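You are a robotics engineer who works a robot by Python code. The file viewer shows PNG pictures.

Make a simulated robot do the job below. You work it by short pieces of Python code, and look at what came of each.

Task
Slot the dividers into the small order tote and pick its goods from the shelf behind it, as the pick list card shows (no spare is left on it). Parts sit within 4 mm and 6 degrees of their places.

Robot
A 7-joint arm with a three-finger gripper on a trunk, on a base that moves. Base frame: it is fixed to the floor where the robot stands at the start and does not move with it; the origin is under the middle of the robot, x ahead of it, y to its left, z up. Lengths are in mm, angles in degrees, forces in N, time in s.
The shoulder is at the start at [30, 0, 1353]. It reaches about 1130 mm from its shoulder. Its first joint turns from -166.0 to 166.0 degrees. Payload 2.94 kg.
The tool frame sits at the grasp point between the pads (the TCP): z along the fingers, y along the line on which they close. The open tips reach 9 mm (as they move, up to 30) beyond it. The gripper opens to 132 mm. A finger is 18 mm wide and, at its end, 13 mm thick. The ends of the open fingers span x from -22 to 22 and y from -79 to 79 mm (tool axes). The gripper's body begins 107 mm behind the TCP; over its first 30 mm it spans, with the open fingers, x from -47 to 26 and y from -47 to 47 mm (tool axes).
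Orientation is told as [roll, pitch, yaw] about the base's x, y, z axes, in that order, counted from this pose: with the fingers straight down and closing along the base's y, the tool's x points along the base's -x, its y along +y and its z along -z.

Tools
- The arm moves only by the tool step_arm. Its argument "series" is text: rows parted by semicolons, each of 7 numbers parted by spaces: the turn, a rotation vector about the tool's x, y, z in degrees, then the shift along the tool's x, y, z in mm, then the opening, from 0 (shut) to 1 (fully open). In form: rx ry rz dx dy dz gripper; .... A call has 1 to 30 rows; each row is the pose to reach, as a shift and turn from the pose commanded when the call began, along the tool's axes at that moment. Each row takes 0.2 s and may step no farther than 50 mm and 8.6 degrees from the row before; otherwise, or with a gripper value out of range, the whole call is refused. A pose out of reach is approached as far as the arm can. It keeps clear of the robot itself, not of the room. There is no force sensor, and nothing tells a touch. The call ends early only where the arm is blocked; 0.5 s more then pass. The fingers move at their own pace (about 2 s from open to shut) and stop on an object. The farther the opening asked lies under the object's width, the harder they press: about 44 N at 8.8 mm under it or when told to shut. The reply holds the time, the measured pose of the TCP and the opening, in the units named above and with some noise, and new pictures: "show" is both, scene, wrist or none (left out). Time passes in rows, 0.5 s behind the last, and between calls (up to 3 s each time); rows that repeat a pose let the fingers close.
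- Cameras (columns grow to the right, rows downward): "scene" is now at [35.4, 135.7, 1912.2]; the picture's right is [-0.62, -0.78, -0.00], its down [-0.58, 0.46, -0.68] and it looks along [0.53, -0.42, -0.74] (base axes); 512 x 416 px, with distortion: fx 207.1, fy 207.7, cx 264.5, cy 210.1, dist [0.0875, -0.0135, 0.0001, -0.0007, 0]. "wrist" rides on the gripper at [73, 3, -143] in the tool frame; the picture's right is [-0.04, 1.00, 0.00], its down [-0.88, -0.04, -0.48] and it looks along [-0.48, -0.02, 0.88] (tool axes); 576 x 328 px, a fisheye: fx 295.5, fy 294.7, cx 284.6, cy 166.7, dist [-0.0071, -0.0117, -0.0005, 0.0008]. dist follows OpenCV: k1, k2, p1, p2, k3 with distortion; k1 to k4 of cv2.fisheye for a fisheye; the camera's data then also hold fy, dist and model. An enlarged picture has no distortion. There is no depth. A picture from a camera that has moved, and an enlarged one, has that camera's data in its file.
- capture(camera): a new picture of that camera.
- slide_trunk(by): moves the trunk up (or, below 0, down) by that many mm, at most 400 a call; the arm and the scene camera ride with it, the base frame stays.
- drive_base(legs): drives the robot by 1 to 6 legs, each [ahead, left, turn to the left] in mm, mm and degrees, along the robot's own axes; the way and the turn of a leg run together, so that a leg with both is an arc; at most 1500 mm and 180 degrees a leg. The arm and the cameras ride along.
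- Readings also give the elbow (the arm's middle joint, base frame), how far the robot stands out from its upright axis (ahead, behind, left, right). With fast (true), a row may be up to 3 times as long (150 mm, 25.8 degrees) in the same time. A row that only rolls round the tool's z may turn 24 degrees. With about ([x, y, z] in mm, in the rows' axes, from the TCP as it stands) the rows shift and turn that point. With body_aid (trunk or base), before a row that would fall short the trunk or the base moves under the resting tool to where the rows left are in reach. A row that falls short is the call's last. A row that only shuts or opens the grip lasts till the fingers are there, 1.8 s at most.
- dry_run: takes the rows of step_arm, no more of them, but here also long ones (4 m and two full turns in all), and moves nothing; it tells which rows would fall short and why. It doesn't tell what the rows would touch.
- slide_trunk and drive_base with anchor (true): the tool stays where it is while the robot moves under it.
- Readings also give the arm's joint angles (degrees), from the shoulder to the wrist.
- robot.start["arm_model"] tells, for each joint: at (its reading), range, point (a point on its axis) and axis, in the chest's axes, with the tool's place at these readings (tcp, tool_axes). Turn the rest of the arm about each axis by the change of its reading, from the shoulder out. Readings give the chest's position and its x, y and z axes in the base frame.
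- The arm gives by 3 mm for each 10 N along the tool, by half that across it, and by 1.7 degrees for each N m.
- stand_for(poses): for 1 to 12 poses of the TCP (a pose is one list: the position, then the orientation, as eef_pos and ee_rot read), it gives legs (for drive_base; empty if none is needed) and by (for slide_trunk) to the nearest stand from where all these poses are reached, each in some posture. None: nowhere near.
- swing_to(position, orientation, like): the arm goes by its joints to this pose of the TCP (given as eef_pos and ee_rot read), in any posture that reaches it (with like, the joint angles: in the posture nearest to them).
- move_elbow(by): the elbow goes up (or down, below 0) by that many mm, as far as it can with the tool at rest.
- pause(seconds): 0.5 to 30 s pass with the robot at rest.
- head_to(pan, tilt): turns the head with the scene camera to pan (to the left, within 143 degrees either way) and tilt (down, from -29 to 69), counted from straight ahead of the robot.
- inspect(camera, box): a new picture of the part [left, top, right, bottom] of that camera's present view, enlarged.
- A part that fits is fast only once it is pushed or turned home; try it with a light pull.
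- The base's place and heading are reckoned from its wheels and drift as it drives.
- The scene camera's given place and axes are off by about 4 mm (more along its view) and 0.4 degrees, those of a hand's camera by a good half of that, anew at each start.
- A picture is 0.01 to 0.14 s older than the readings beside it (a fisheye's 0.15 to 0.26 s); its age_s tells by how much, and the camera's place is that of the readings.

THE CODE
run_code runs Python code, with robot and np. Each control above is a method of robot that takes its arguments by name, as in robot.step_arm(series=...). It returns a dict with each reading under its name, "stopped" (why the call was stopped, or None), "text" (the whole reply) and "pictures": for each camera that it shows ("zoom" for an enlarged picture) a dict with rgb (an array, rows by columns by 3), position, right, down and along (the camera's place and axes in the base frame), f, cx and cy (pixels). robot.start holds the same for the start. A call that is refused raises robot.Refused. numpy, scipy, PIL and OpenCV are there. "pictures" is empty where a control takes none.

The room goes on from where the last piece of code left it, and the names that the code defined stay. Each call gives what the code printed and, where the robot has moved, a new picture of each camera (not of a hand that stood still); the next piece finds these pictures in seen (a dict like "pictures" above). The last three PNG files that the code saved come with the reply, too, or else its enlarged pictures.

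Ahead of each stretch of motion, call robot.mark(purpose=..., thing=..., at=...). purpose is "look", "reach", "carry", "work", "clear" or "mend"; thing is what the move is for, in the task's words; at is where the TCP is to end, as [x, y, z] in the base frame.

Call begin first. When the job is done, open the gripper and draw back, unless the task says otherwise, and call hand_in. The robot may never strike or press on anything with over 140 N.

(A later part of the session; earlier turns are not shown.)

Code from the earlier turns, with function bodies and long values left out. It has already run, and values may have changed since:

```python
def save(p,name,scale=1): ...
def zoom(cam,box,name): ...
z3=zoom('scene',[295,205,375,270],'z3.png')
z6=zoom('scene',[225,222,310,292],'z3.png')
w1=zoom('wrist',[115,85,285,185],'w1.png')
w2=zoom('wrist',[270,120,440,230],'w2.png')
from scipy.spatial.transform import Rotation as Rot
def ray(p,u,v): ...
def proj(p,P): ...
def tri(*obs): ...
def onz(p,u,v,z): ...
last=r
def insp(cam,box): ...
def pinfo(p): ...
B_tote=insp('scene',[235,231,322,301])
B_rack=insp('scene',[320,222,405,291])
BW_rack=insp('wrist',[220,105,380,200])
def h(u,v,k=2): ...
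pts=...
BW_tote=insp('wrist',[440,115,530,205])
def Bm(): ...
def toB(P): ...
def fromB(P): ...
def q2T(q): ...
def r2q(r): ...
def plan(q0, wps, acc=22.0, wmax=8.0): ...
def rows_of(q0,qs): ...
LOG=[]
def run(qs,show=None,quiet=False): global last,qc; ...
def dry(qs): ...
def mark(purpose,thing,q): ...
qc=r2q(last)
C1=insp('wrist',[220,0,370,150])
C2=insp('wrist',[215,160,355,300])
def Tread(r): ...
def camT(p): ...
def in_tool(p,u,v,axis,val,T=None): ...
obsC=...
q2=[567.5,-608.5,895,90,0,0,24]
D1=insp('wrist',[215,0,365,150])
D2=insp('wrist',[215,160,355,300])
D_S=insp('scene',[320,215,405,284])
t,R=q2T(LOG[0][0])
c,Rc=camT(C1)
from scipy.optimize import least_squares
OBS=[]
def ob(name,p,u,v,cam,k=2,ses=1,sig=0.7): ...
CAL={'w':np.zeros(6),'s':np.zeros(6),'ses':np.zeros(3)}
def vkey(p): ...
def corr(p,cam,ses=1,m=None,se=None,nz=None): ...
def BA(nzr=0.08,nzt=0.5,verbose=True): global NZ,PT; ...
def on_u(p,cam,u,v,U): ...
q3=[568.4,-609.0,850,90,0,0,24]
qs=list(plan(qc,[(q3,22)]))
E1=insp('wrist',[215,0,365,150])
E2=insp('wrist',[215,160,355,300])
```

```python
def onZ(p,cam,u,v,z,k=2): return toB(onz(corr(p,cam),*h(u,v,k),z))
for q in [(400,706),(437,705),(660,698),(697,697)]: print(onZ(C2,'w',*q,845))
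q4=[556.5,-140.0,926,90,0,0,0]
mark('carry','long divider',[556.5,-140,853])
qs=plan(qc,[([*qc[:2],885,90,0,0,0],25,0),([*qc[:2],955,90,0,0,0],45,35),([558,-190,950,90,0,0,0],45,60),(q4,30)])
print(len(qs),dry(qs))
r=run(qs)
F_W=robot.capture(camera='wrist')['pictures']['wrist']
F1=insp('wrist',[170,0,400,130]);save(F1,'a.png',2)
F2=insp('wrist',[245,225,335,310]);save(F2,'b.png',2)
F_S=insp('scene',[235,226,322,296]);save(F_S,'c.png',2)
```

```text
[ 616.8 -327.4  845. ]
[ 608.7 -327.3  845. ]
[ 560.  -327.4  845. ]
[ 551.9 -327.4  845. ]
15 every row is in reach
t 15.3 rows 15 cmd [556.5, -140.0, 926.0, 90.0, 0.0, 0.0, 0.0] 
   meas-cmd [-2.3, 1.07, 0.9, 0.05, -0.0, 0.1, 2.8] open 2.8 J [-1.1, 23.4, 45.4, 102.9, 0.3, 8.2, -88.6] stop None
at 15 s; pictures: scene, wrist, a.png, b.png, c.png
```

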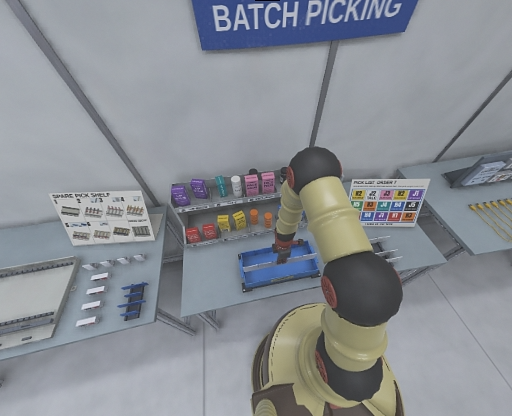

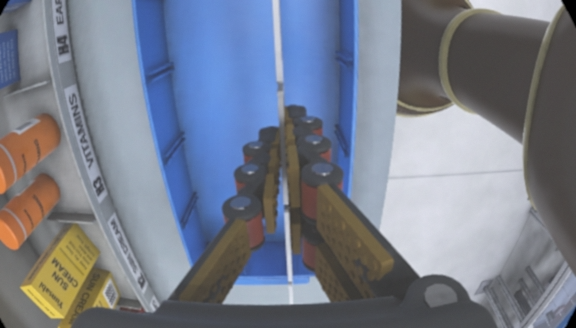

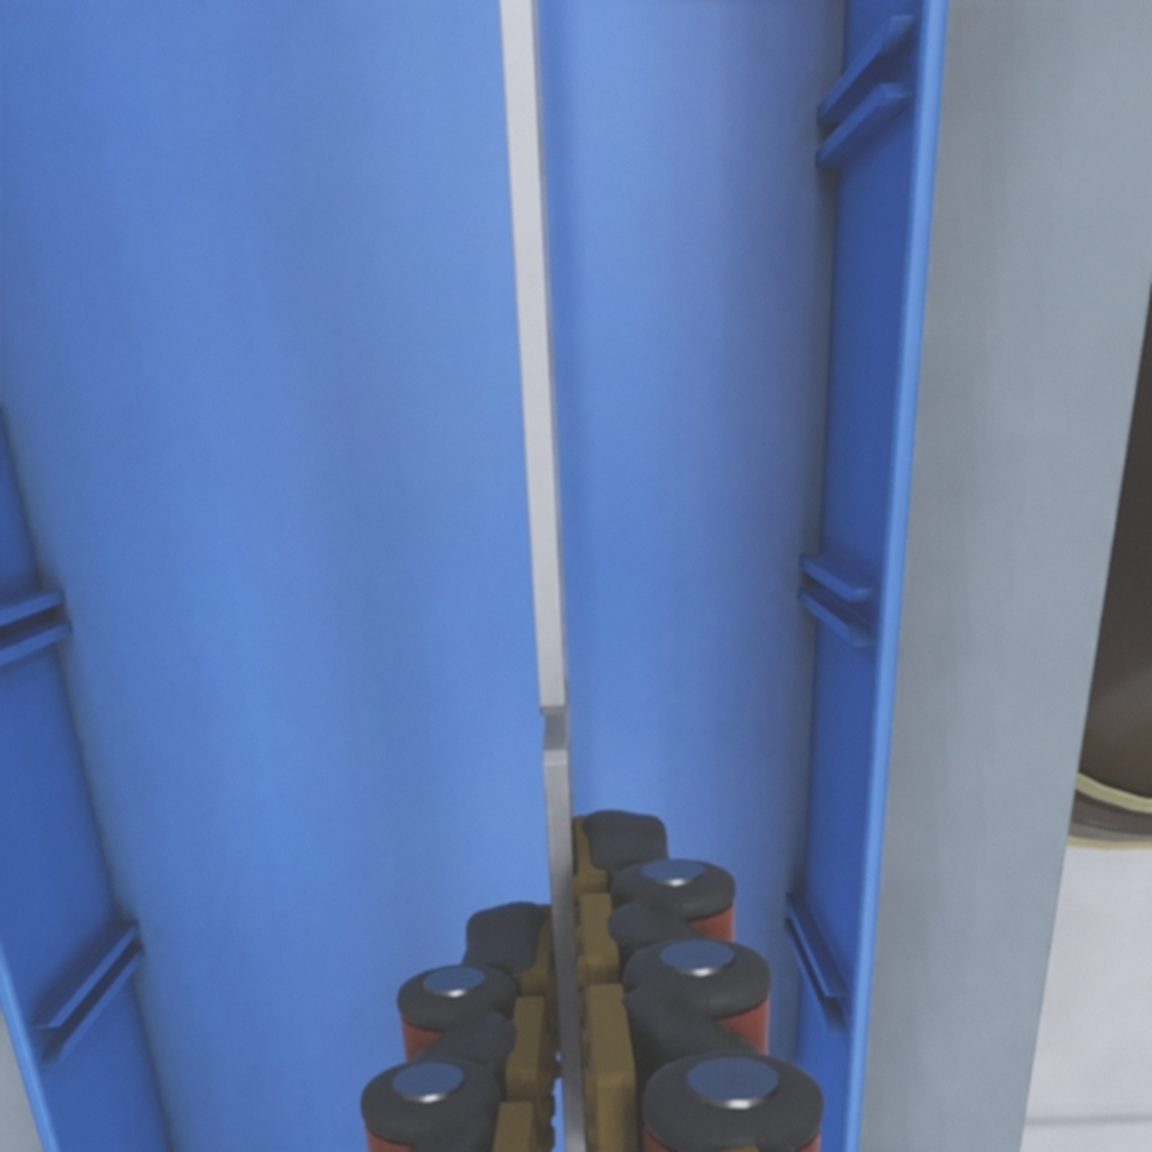

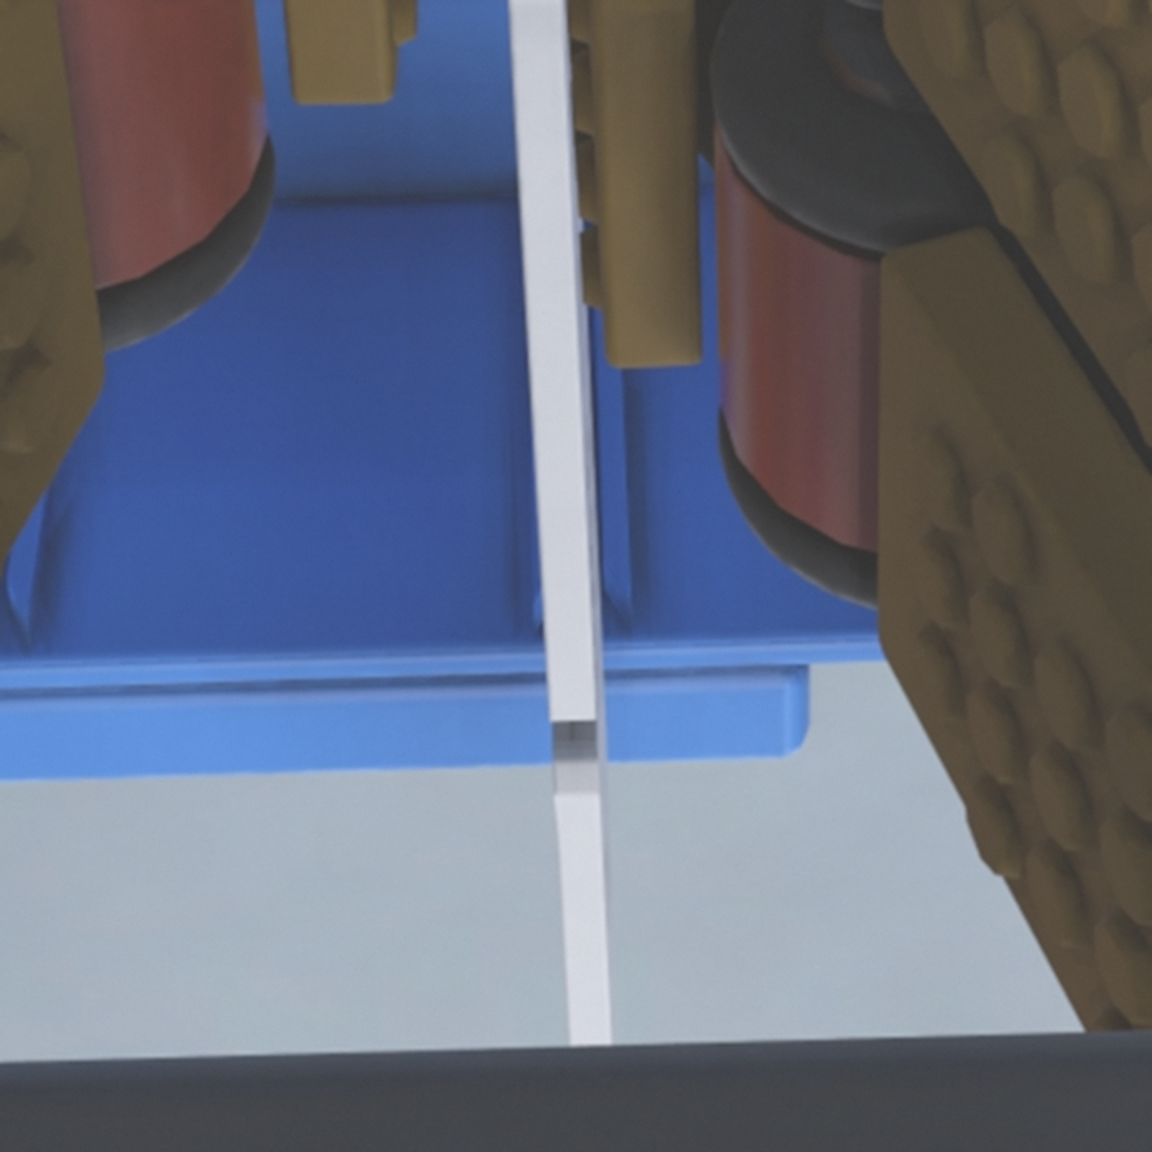

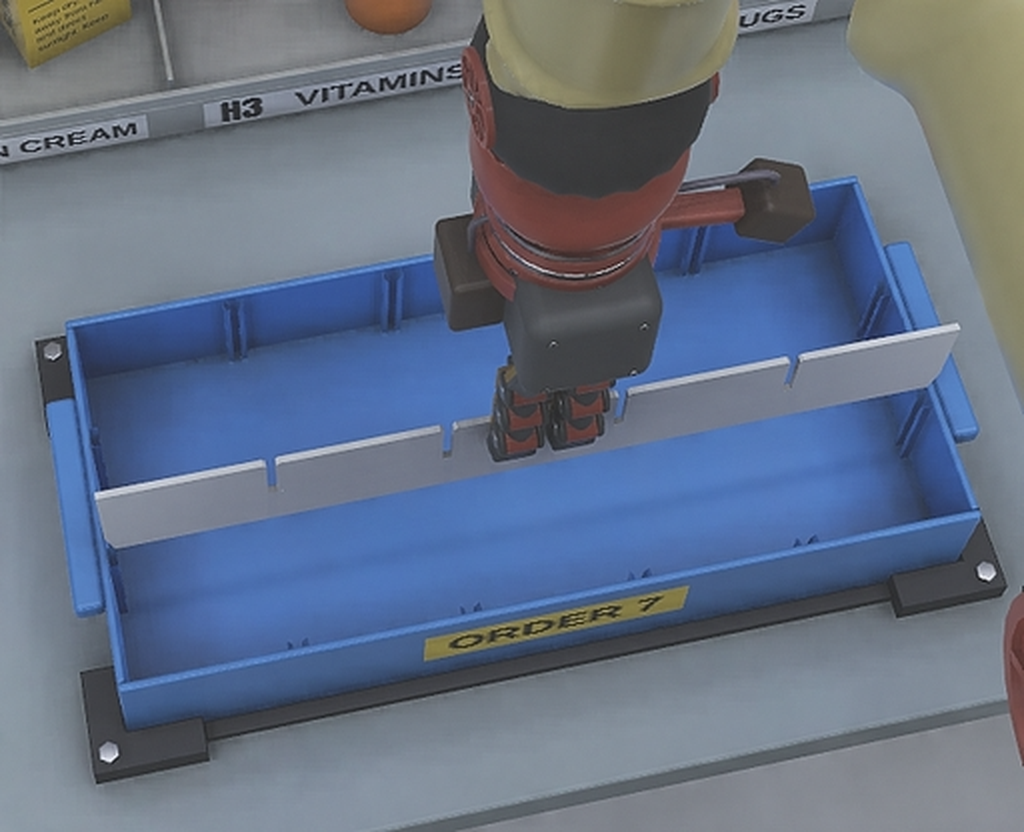

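```python
for n,(u,v) in {'T_BL':(66,323),'T_BR':(856,177),'T_FR':(980,510),'T_FL':(119,686),'b_FL':(109,752),'b_FR':(987,571),'b_BL':(53,351)}.items(): ob(n,F_S,u,v,'s')
# groove feet (middle between the ribs, at their inner edge on the floor)
for n,(u,v) in {'gB2':(390,329),'gB1':(237,359)}.items(): ob(n,F_S,u,v,'s',sig=1)
for n,(u,v) in {'gB2':(384,270),'gB1':(231,300),'gB3':(535,241),'gB4':(684,213)}.items(): ob(n,B_tote,u,v,'s',sig=1)
ob('gB3',F1,68,611,'w',sig=1);ob('gB2',F1,140,935,'w',sig=1)
for n,(a,b) in {'hs3':((F1,554,737),(F_S,622,391)),'hs1':((F2,574,757),(F_S,270,460))}.items():
    ob(n,*a,'w',sig=1);ob(n,*b,'s',sig=1)
BA(verbose=False)
for n in ['T_BL','T_BR','T_FR','T_FL','gB2','gB3','hs3','hs1']: print(n,toB(PT[n]))
zt=920.3
print('div',[onZ(F1,'w',*q,zt) for q in [(516,0),(552,708),(554,737)]],[onZ(F2,'w',*q,zt) for q in [(538,0),(574,757),(590,1045)]])
print('div scene',[onZ(F_S,'s',*q,zt) for q in [(95,494),(959,325),(270,460),(447,426),(622,391),(794,357)]])
print('front wall out',[onZ(F1,'w',*q,848.5) for q in [(950,0),(905,576),(860,1152)]],'back wall in',[onZ(F1,'w',*q,848.5) for q in [(0,962),(53,1152)]])
print('left V',[onZ(F2,'w',*q,844) for q in [(535,630),(631,632),(28,650)]],'left wall in',[onZ(F2,'w',*q,848.5) for q in [(100,654),(800,637)]],'out',[onZ(F2,'w',*q,848.5) for q in [(840,662)]])
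print('feet F',[onZ(F1,'w',*q,789) for q in [(818,143),(799,580),(786,910)]],'B',[onZ(F1,'w',*q,789) for q in [(68,611),(140,935)]])
print('right V',[onZ(C2,'w',*q,844) for q in [(400,706),(437,705),(660,698),(697,697)]])
print('floor',on_u(F2,'w',400,200,570))
```

```text
cost 19.4 n 144
w [-0.02, -0.06, -0.01, -0.27, 0.26, 0.5] [0.12, 0.12, 0.11, 1.21, 1.35, 1.78]
s [-0.04, -0.07, -0.04, -0.97, -0.01, -2.67] [0.13, 0.14, 0.11, 2.41, 2.48, 3.14]
ses [1.42, -1.31, -0.25]
T_BL [668.8  54.4 847.2]
T_BR [ 670.4 -333.   846.7]
T_FR [ 497.8 -332.7  848.3]
T_FL [496.9  54.3 848.1]
gB2 [ 664.  -100.6  785.1]
gB3 [ 662.  -177.3  789.9]
hs3 [ 555.6 -176.3  920.4]
hs1 [555.3 -23.5 919.1]
div [array([ 555.7, -244.9,  920.3]), array([ 555.6, -179.6,  920.3]), array([ 555.5, -176.2,  920.3])] [array([555.1, -86.7, 920.3]), array([555.1, -24.9, 920.3]), array([555. ,   3.9, 920.3])]
div scene [array([554.4,  50.6, 920.3]), array([ 555.9, -328.8,  920.3]), array([554.6, -23.5, 920.3]), array([554.6, -99.8, 920.3]), array([ 555.2, -176.8,  920.3]), array([ 555.7, -253.7,  920.3])]
front wall out [array([ 497.1, -258.7,  848.5]), array([ 496.9, -183.8,  848.5]), array([496.7, -69.6, 848.5])] back wall in [array([ 667.3, -120.7,  848.5]), array([667.6, -77. , 848.5])]
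left V [array([559.8,  52.1, 844. ]), array([550.8,  52.8, 844. ]), array([607.9,  52.7, 844. ])] left wall in [array([600.2,  48.3, 848.5]), array([535.2,  48.9, 848.5])] out [array([531.5,  52.4, 848.5])]
feet F [array([ 504.5, -252.1,  789. ]), array([ 504.7, -176.7,  789. ]), array([ 504.5, -101.8,  789. ])] B [array([ 662.1, -177.1,  789. ]), array([ 662.2, -102.1,  789. ])]
right V [array([ 616.8, -326.7,  844. ]), array([ 608.7, -326.7,  844. ]), array([ 559.9, -326.8,  844. ]), array([ 551.8, -326.8,  844. ])]
floor [570.    3.8 837.9]
at 15 s; pictures: none, as the robot has not moved
```

```python
mark('carry','long divider',[556.5,-140.4,852])
r=run(plan(qc,[([556.6,-140.4,893,90,0,0,0],9)]))
G2=insp('wrist',[245,225,335,310]);save(G2,'b.png',2)
G_S=insp('scene',[235,226,322,296]);save(G_S,'c.png',2)
```

```text
t 16.5 rows 4 cmd [556.6, -140.4, 893.0, 90.0, 0.0, 0.0, 0.0] 
   meas-cmd [-1.29, 1.56, 1.7, -0.05, -0.3, 0.0, 2.8] open 2.8 J [-1.3, 27.5, 46.8, 99.8, -1.4, 5.7, -86.7] stop None
at 17 s; pictures: scene, wrist, b.png, c.png
```

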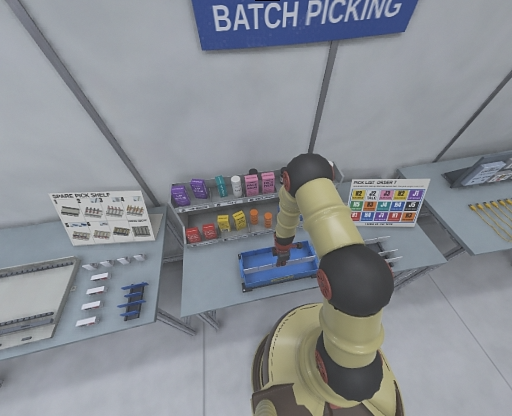

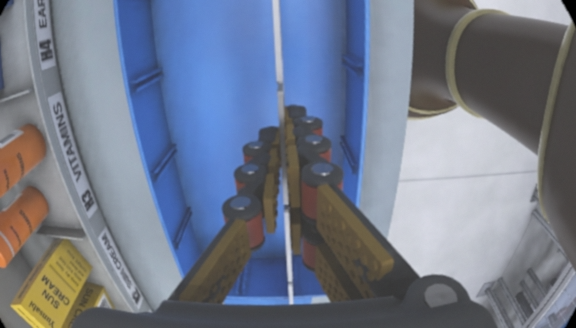

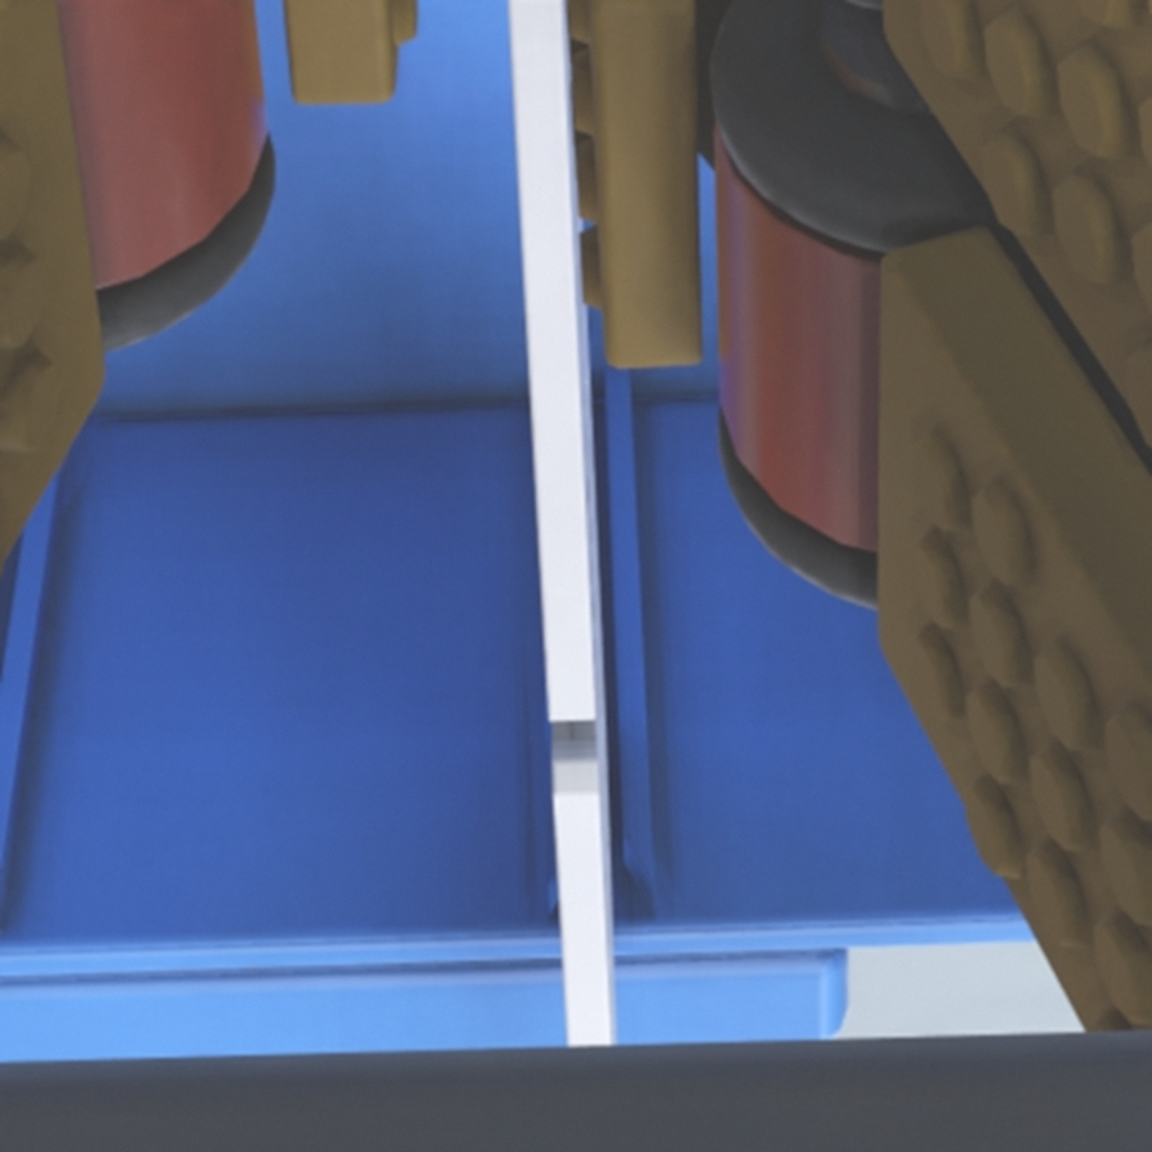

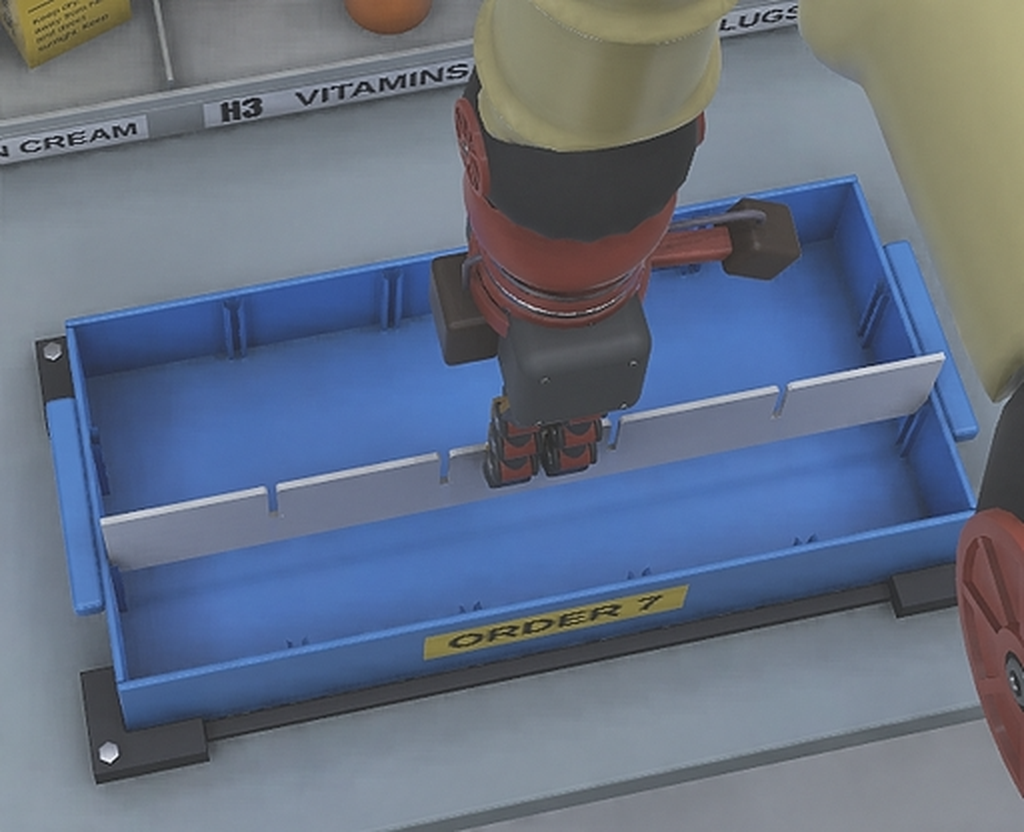

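```python
mark('work','long divider',[556.3,-140.4,852])
r=run(plan(qc,[([556.3,-140.6,848.5,90,0,0,0],11)]))
H2=insp('wrist',[245,225,335,310]);save(H2,'b.png',2)
H1=insp('wrist',[170,0,400,130]);save(H1,'a.png',2)
H_S=insp('scene',[235,226,322,296]);save(H_S,'c.png',2)
```

```text
t 17.8 rows 5 cmd [556.3, -140.6, 848.5, 90.0, 0.0, 0.0, 0.0] 
   meas-cmd [-1.76, 0.41, 4.1, -0.05, 0.1, -0.1, 2.8] open 2.8 J [-0.9, 33.9, 47.1, 96.2, 2.6, 2.6, -91.1] stop None
at 18 s; pictures: scene, wrist, b.png, a.png, c.png
```

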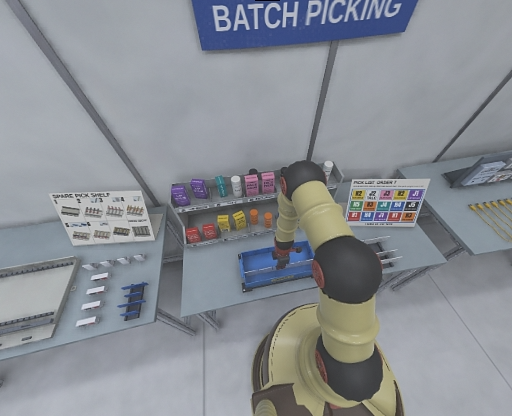

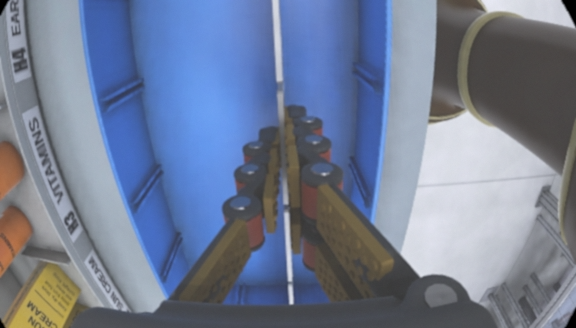

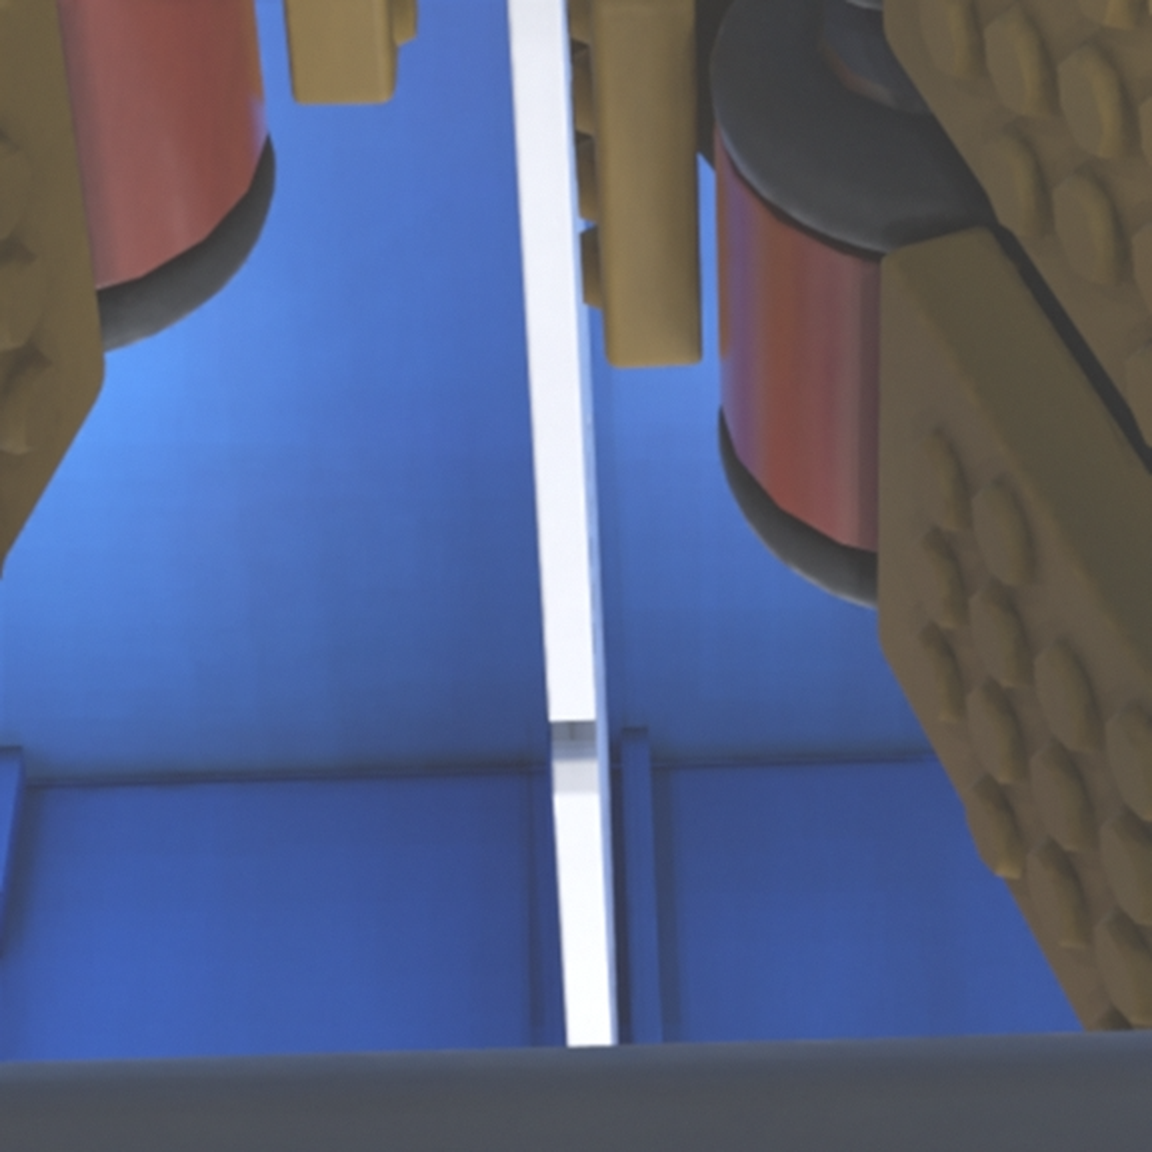

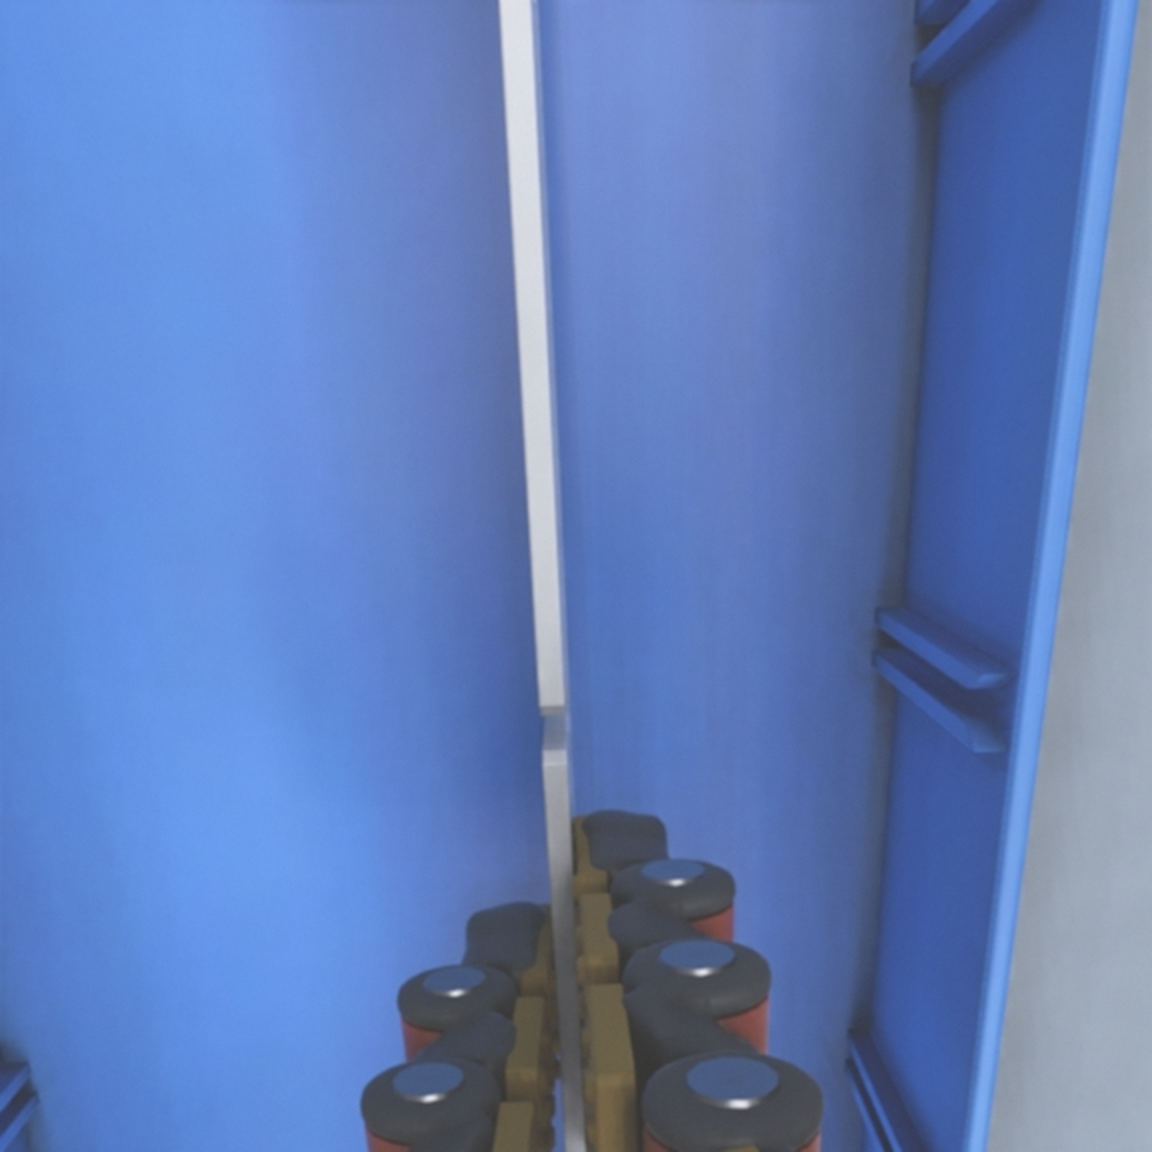

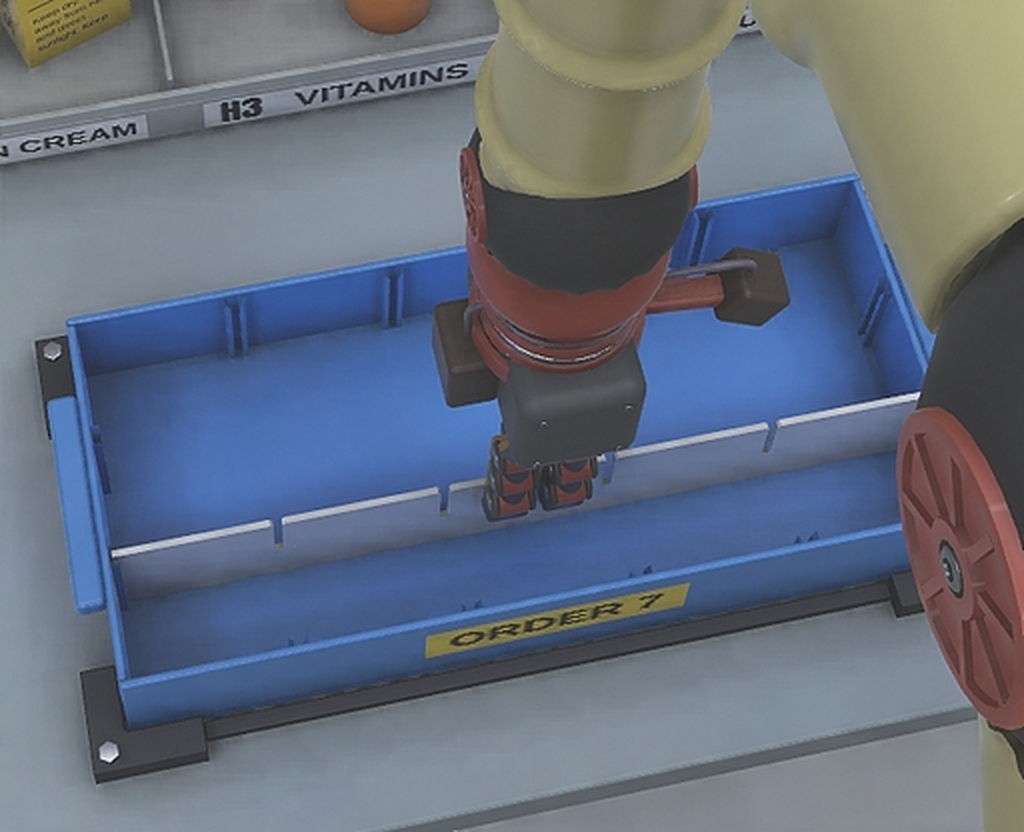

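```python
def on_v(p,cam,u,v,V,k=2):
    o,d=ray(corr(p,cam),*h(u,v,k));o=toB(o);d=toB(d);return o+d*(V-o[1])/d[1]
print('floor at left wall',on_v(F2,'w',400,200,51),on_v(G2,'w',400,406,51),on_v(H2,'w',400,773,50.5))
print('rib foot',tri((corr(H1,'w'),*h(876,638)),(corr(F1,'w'),*h(799,580))),toB(tri((corr(H1,'w'),*h(876,638)),(corr(F1,'w'),*h(799,580)))[0]))
print('div top/bottom scene',on_u(H_S,'s',400,497,555),on_u(H_S,'s',400,548,553.5),'free',on_u(F_S,'s',400,434,555),on_u(F_S,'s',400,489,553.5))
print('rack div bottom',[on_u(B_rack,'s',*q,482.5) for q in [(190,611),(230,603),(480,553),(510,547)]],[on_u(BW_rack,'w',*q,482.5) for q in [(1000,399),(850,403),(680,409),(470,417),(280,423)]])
print('tote now',[onZ(H_S,'s',*q,847.7) for q in [(67,322),(859,174),(120,684)]])
```

```text
floor at left wall [574.   51.  786.8] [574.6  51.  782.2] [573.5  50.5 787.7]
rib foot (array([ 440.1, -299. ,  776.3]), [0.2, 0.2]) [ 502.4 -175.3  776.3]
div top/bottom scene [555.  -81.1 848.6] [553.5 -81.9 789. ] free [555.  -79.5 920.4] [553.5 -80.3 862.5]
rack div bottom [array([ 482.5, -435.7,  784.5]), array([ 482.5, -455. ,  784.1]), array([ 482.5, -577.8,  781.7]), array([ 482.5, -592.7,  781.4])] [array([ 482.5, -448.5,  785.5]), array([ 482.5, -503. ,  784.3]), array([ 482.5, -565.2,  784.5]), array([ 482.5, -642.2,  785.3]), array([ 482.5, -712.1,  784.8])]
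tote now [array([669. ,  53.8, 847.7]), array([ 670.5, -334.6,  847.7]), array([498.1,  53.4, 847.7])]
at 18 s; pictures: none, as the robot has not moved
```

```python
def W(u,v,z,yaw,tilt=0,g=0,roll=0): return np.array([u,v,z,yaw,tilt,roll,g],float)
def grip(g):
    q=qc.copy();q[6]=g;return q
mark('clear','long divider',[556.3,-140.6,895])
q=grip(24);q[2]+=0
run([q]+list(plan(q,[(W(556.3,-140.6,880,90,0,24),30)])) if False else [q])
mark('reach','second long divider',[610.3,-609.3,850])
qg=W(610.3,-609.3,850,90,0,24)
qs=list(plan(qc,[(W(*qc[:2],925,90,0,24),40,40),(W(*qg[:2],925,90,0,24),46,42),(qg,22)]))
qs.append(W(*qg[:5],0))
r=run(qs)
I1=insp('wrist',[170,0,400,130]);save(I1,'a.png',2)
I2=insp('wrist',[245,225,335,310]);save(I2,'b.png',2)
I_S=insp('scene',[235,226,322,296]);save(I_S,'c.png',2)
```

```text
t 18.9 rows 1 cmd [556.3, -140.6, 848.5, 90.0, 0.0, 0.0, 24.0] 
   meas-cmd [-0.08, -0.48, 1.7, -0.05, -0.1, 0.0, 0.2] open 24.2 J [-0.9, 33.5, 48.0, 95.5, -0.2, 2.8, -88.3] stop None
t 24.0 rows 17 cmd [610.3, -609.3, 850.0, 90.0, 0.0, 0.0, 0.0] 
   meas-cmd [-0.5, 0.51, 1.6, 0.05, 0.3, 0.2, 2.7] open 2.7 J [44.6, 54.5, 30.6, 64.7, 0.0, 30.2, -134.0] stop None
at 24 s; pictures: scene, wrist, a.png, b.png, c.png
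```

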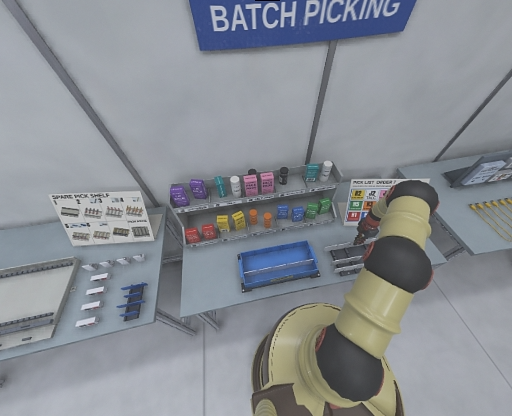

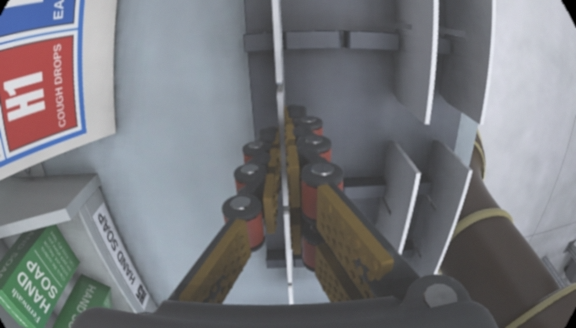

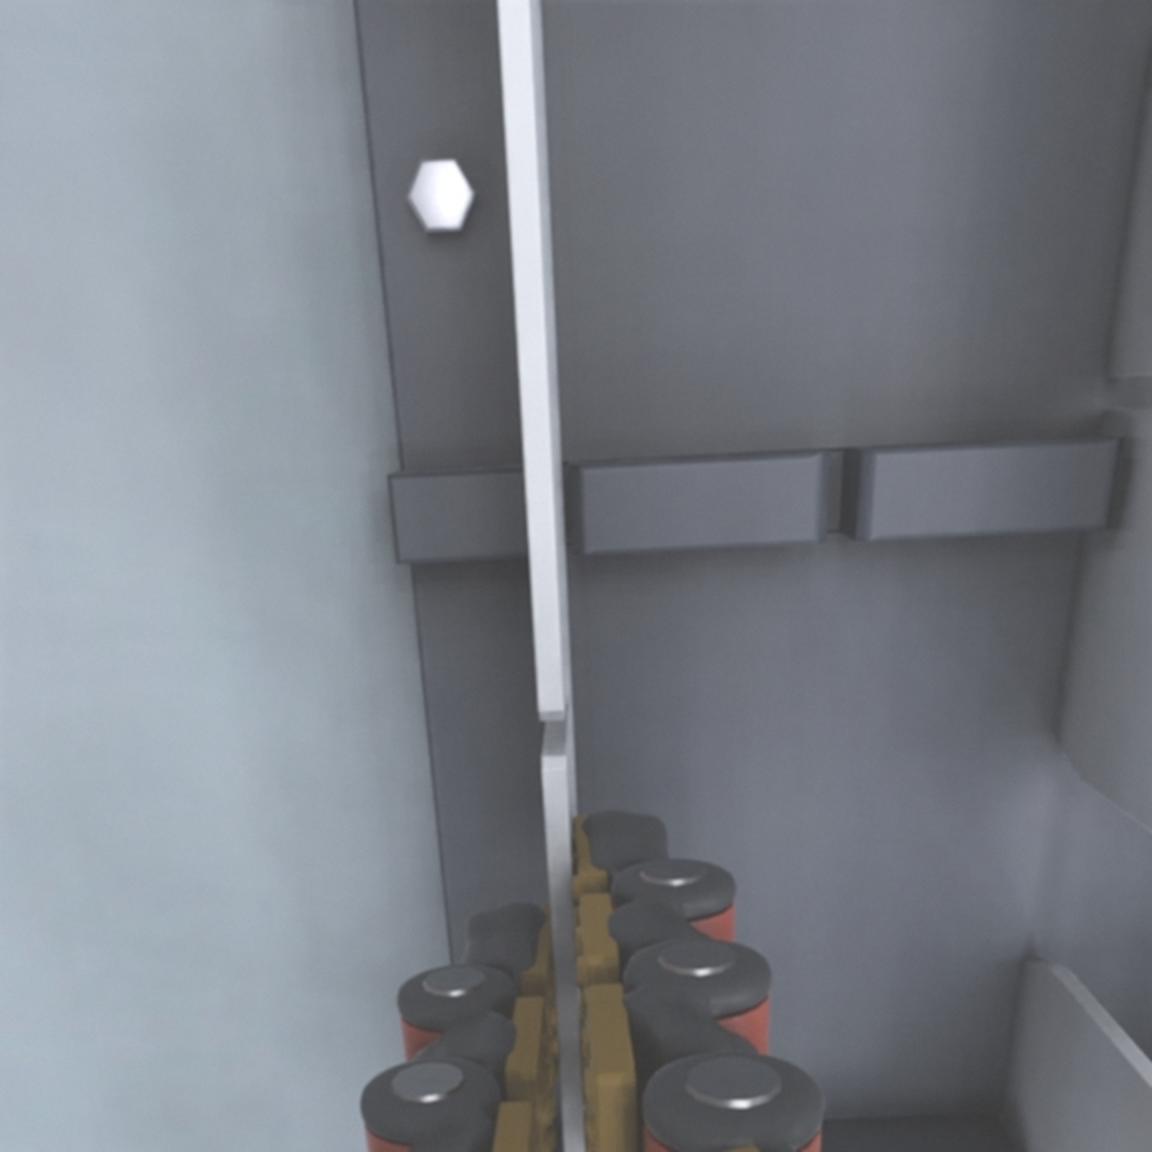

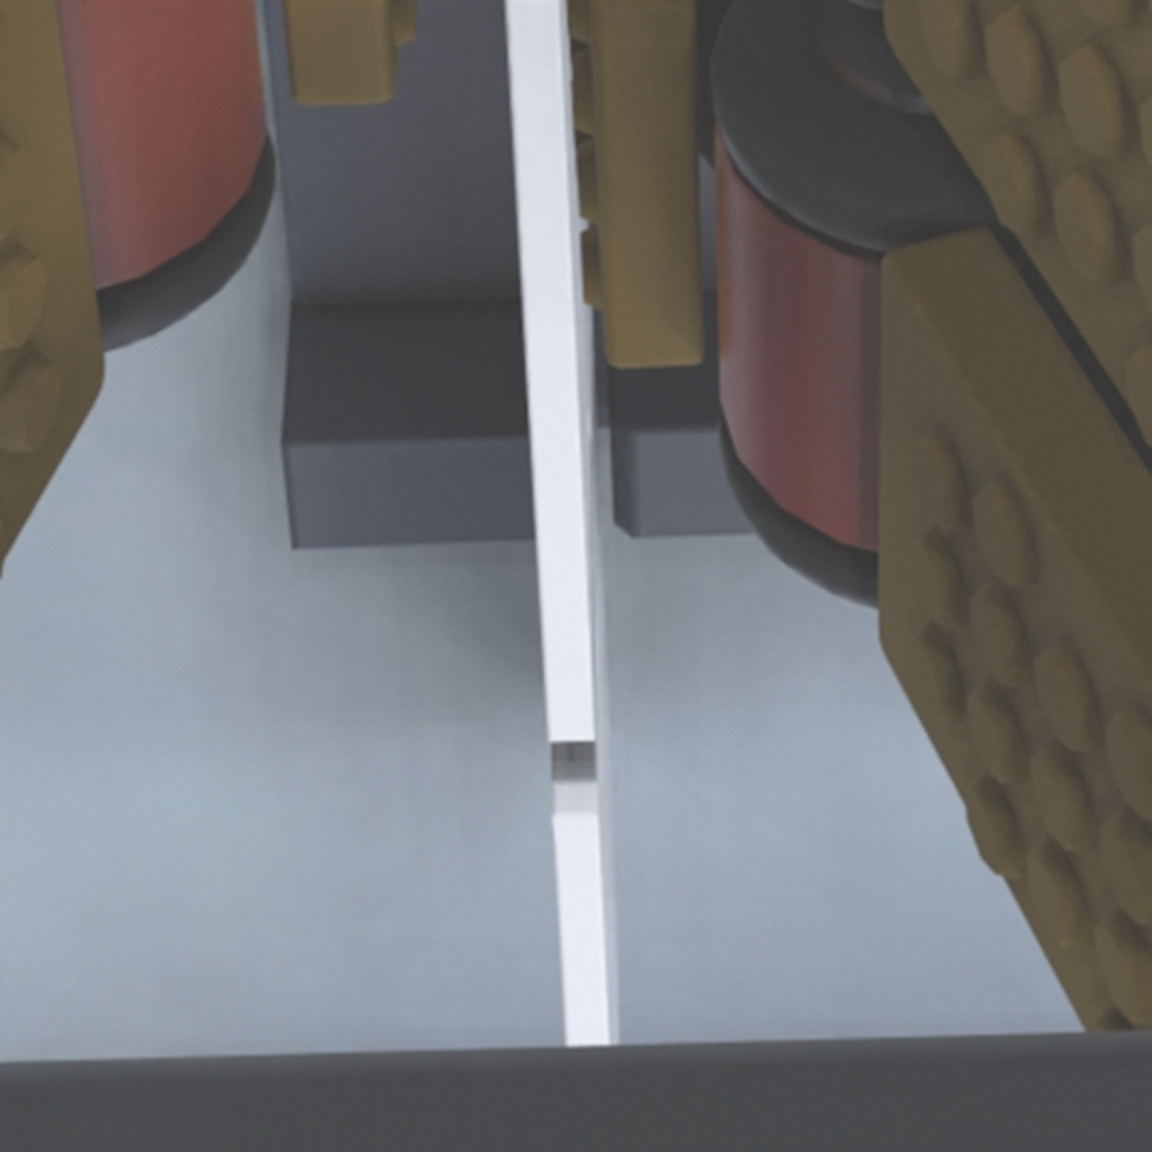

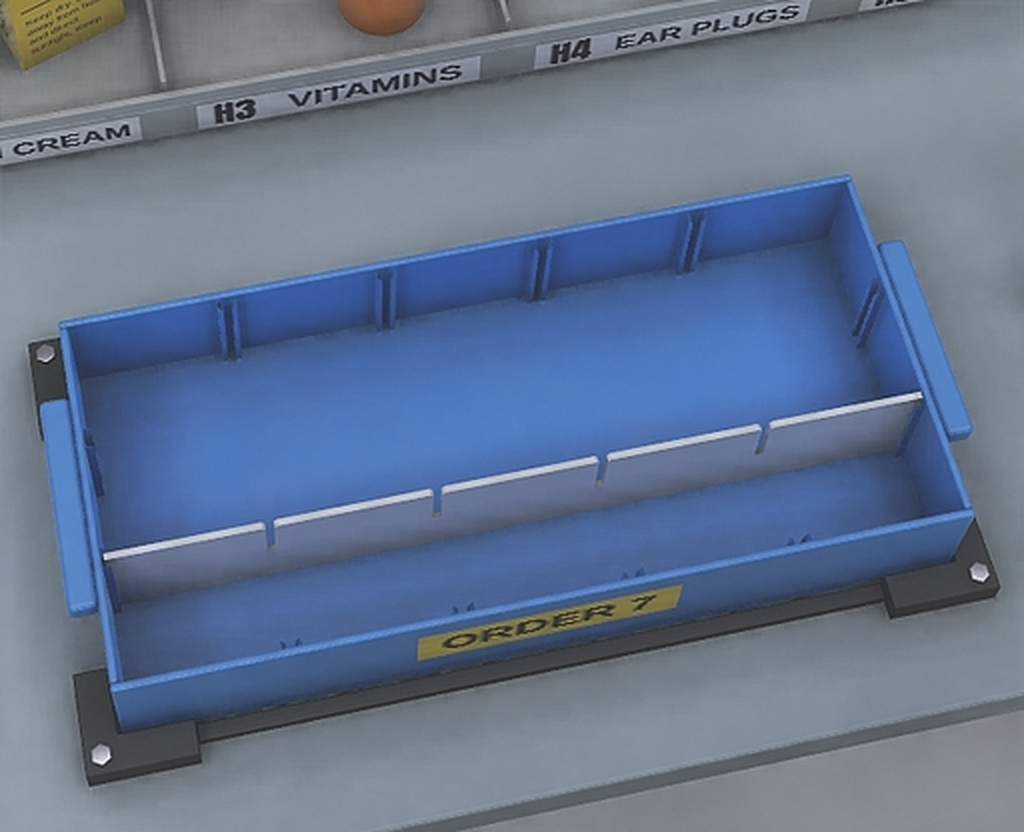

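```python
print('tote now',[onZ(I_S,'s',*q,847.7) for q in [(59,325),(851,177),(973,513),(111,688)]])
print('tote before',[onZ(F_S,'s',*q,847.7) for q in [(66,323),(856,177),(980,510),(119,686)]])
print('bolts',[onZ(I_S,'s',*q,798.5) for q in [(101,755),(980,573)]],[onZ(F_S,'s',*q,798.5) for q in [(109,752),(987,571)]])
print('LB in tote',[onZ(I_S,'s',*q,846.5) for q in [(104,557),(921,396),(269,523),(437,491),(602,459),(764,427)]])
mark('carry','second long divider',[613,-141,852])
qh=W(613.2,-141.2,922,90)
qs=plan(qc,[(W(*qc[:2],885,90),25,0),(W(*qc[:2],950,90),45,35),(W(613,-190,945,90),45,60),(qh,30)])
r=run(qs)
J1=insp('wrist',[170,0,400,130]);save(J1,'a.png',2)
J2=insp('wrist',[245,225,335,310]);save(J2,'b.png',2)
J_S=insp('scene',[235,226,322,296]);save(J_S,'c.png',2)
```

```text
tote now [array([668.8,  54.2, 847.7]), array([ 669.4, -333.5,  847.7]), array([ 497.7, -333.2,  847.7]), array([497.7,  54. , 847.7])]
tote before [array([668.7,  54.5, 847.7]), array([ 669.4, -332.4,  847.7]), array([ 498.6, -333.3,  847.7]), array([497.5,  54.1, 847.7])]
bolts [array([485.6,  64.1, 798.5]), array([ 486. , -342.7,  798.5])] [array([485.9,  63.9, 798.5]), array([ 486.5, -343. ,  798.5])]
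LB in tote [array([555.3,  49. , 846.5]), array([ 555.4, -329.4,  846.5]), array([556. , -25.2, 846.5]), array([ 555.5, -101.6,  846.5]), array([ 555.3, -178. ,  846.5]), array([ 555.4, -254.3,  846.5])]
t 28.1 rows 15 cmd [613.2, -141.2, 922.0, 90.0, 0.0, 0.0, 0.0] 
   meas-cmd [-1.1, 0.96, 1.4, -0.05, 0.1, 0.0, 2.7] open 2.7 J [-0.7, 27.4, 43.9, 94.5, 0.2, 14.0, -88.8] stop None
at 28 s; pictures: scene, wrist, a.png, b.png, c.png
```

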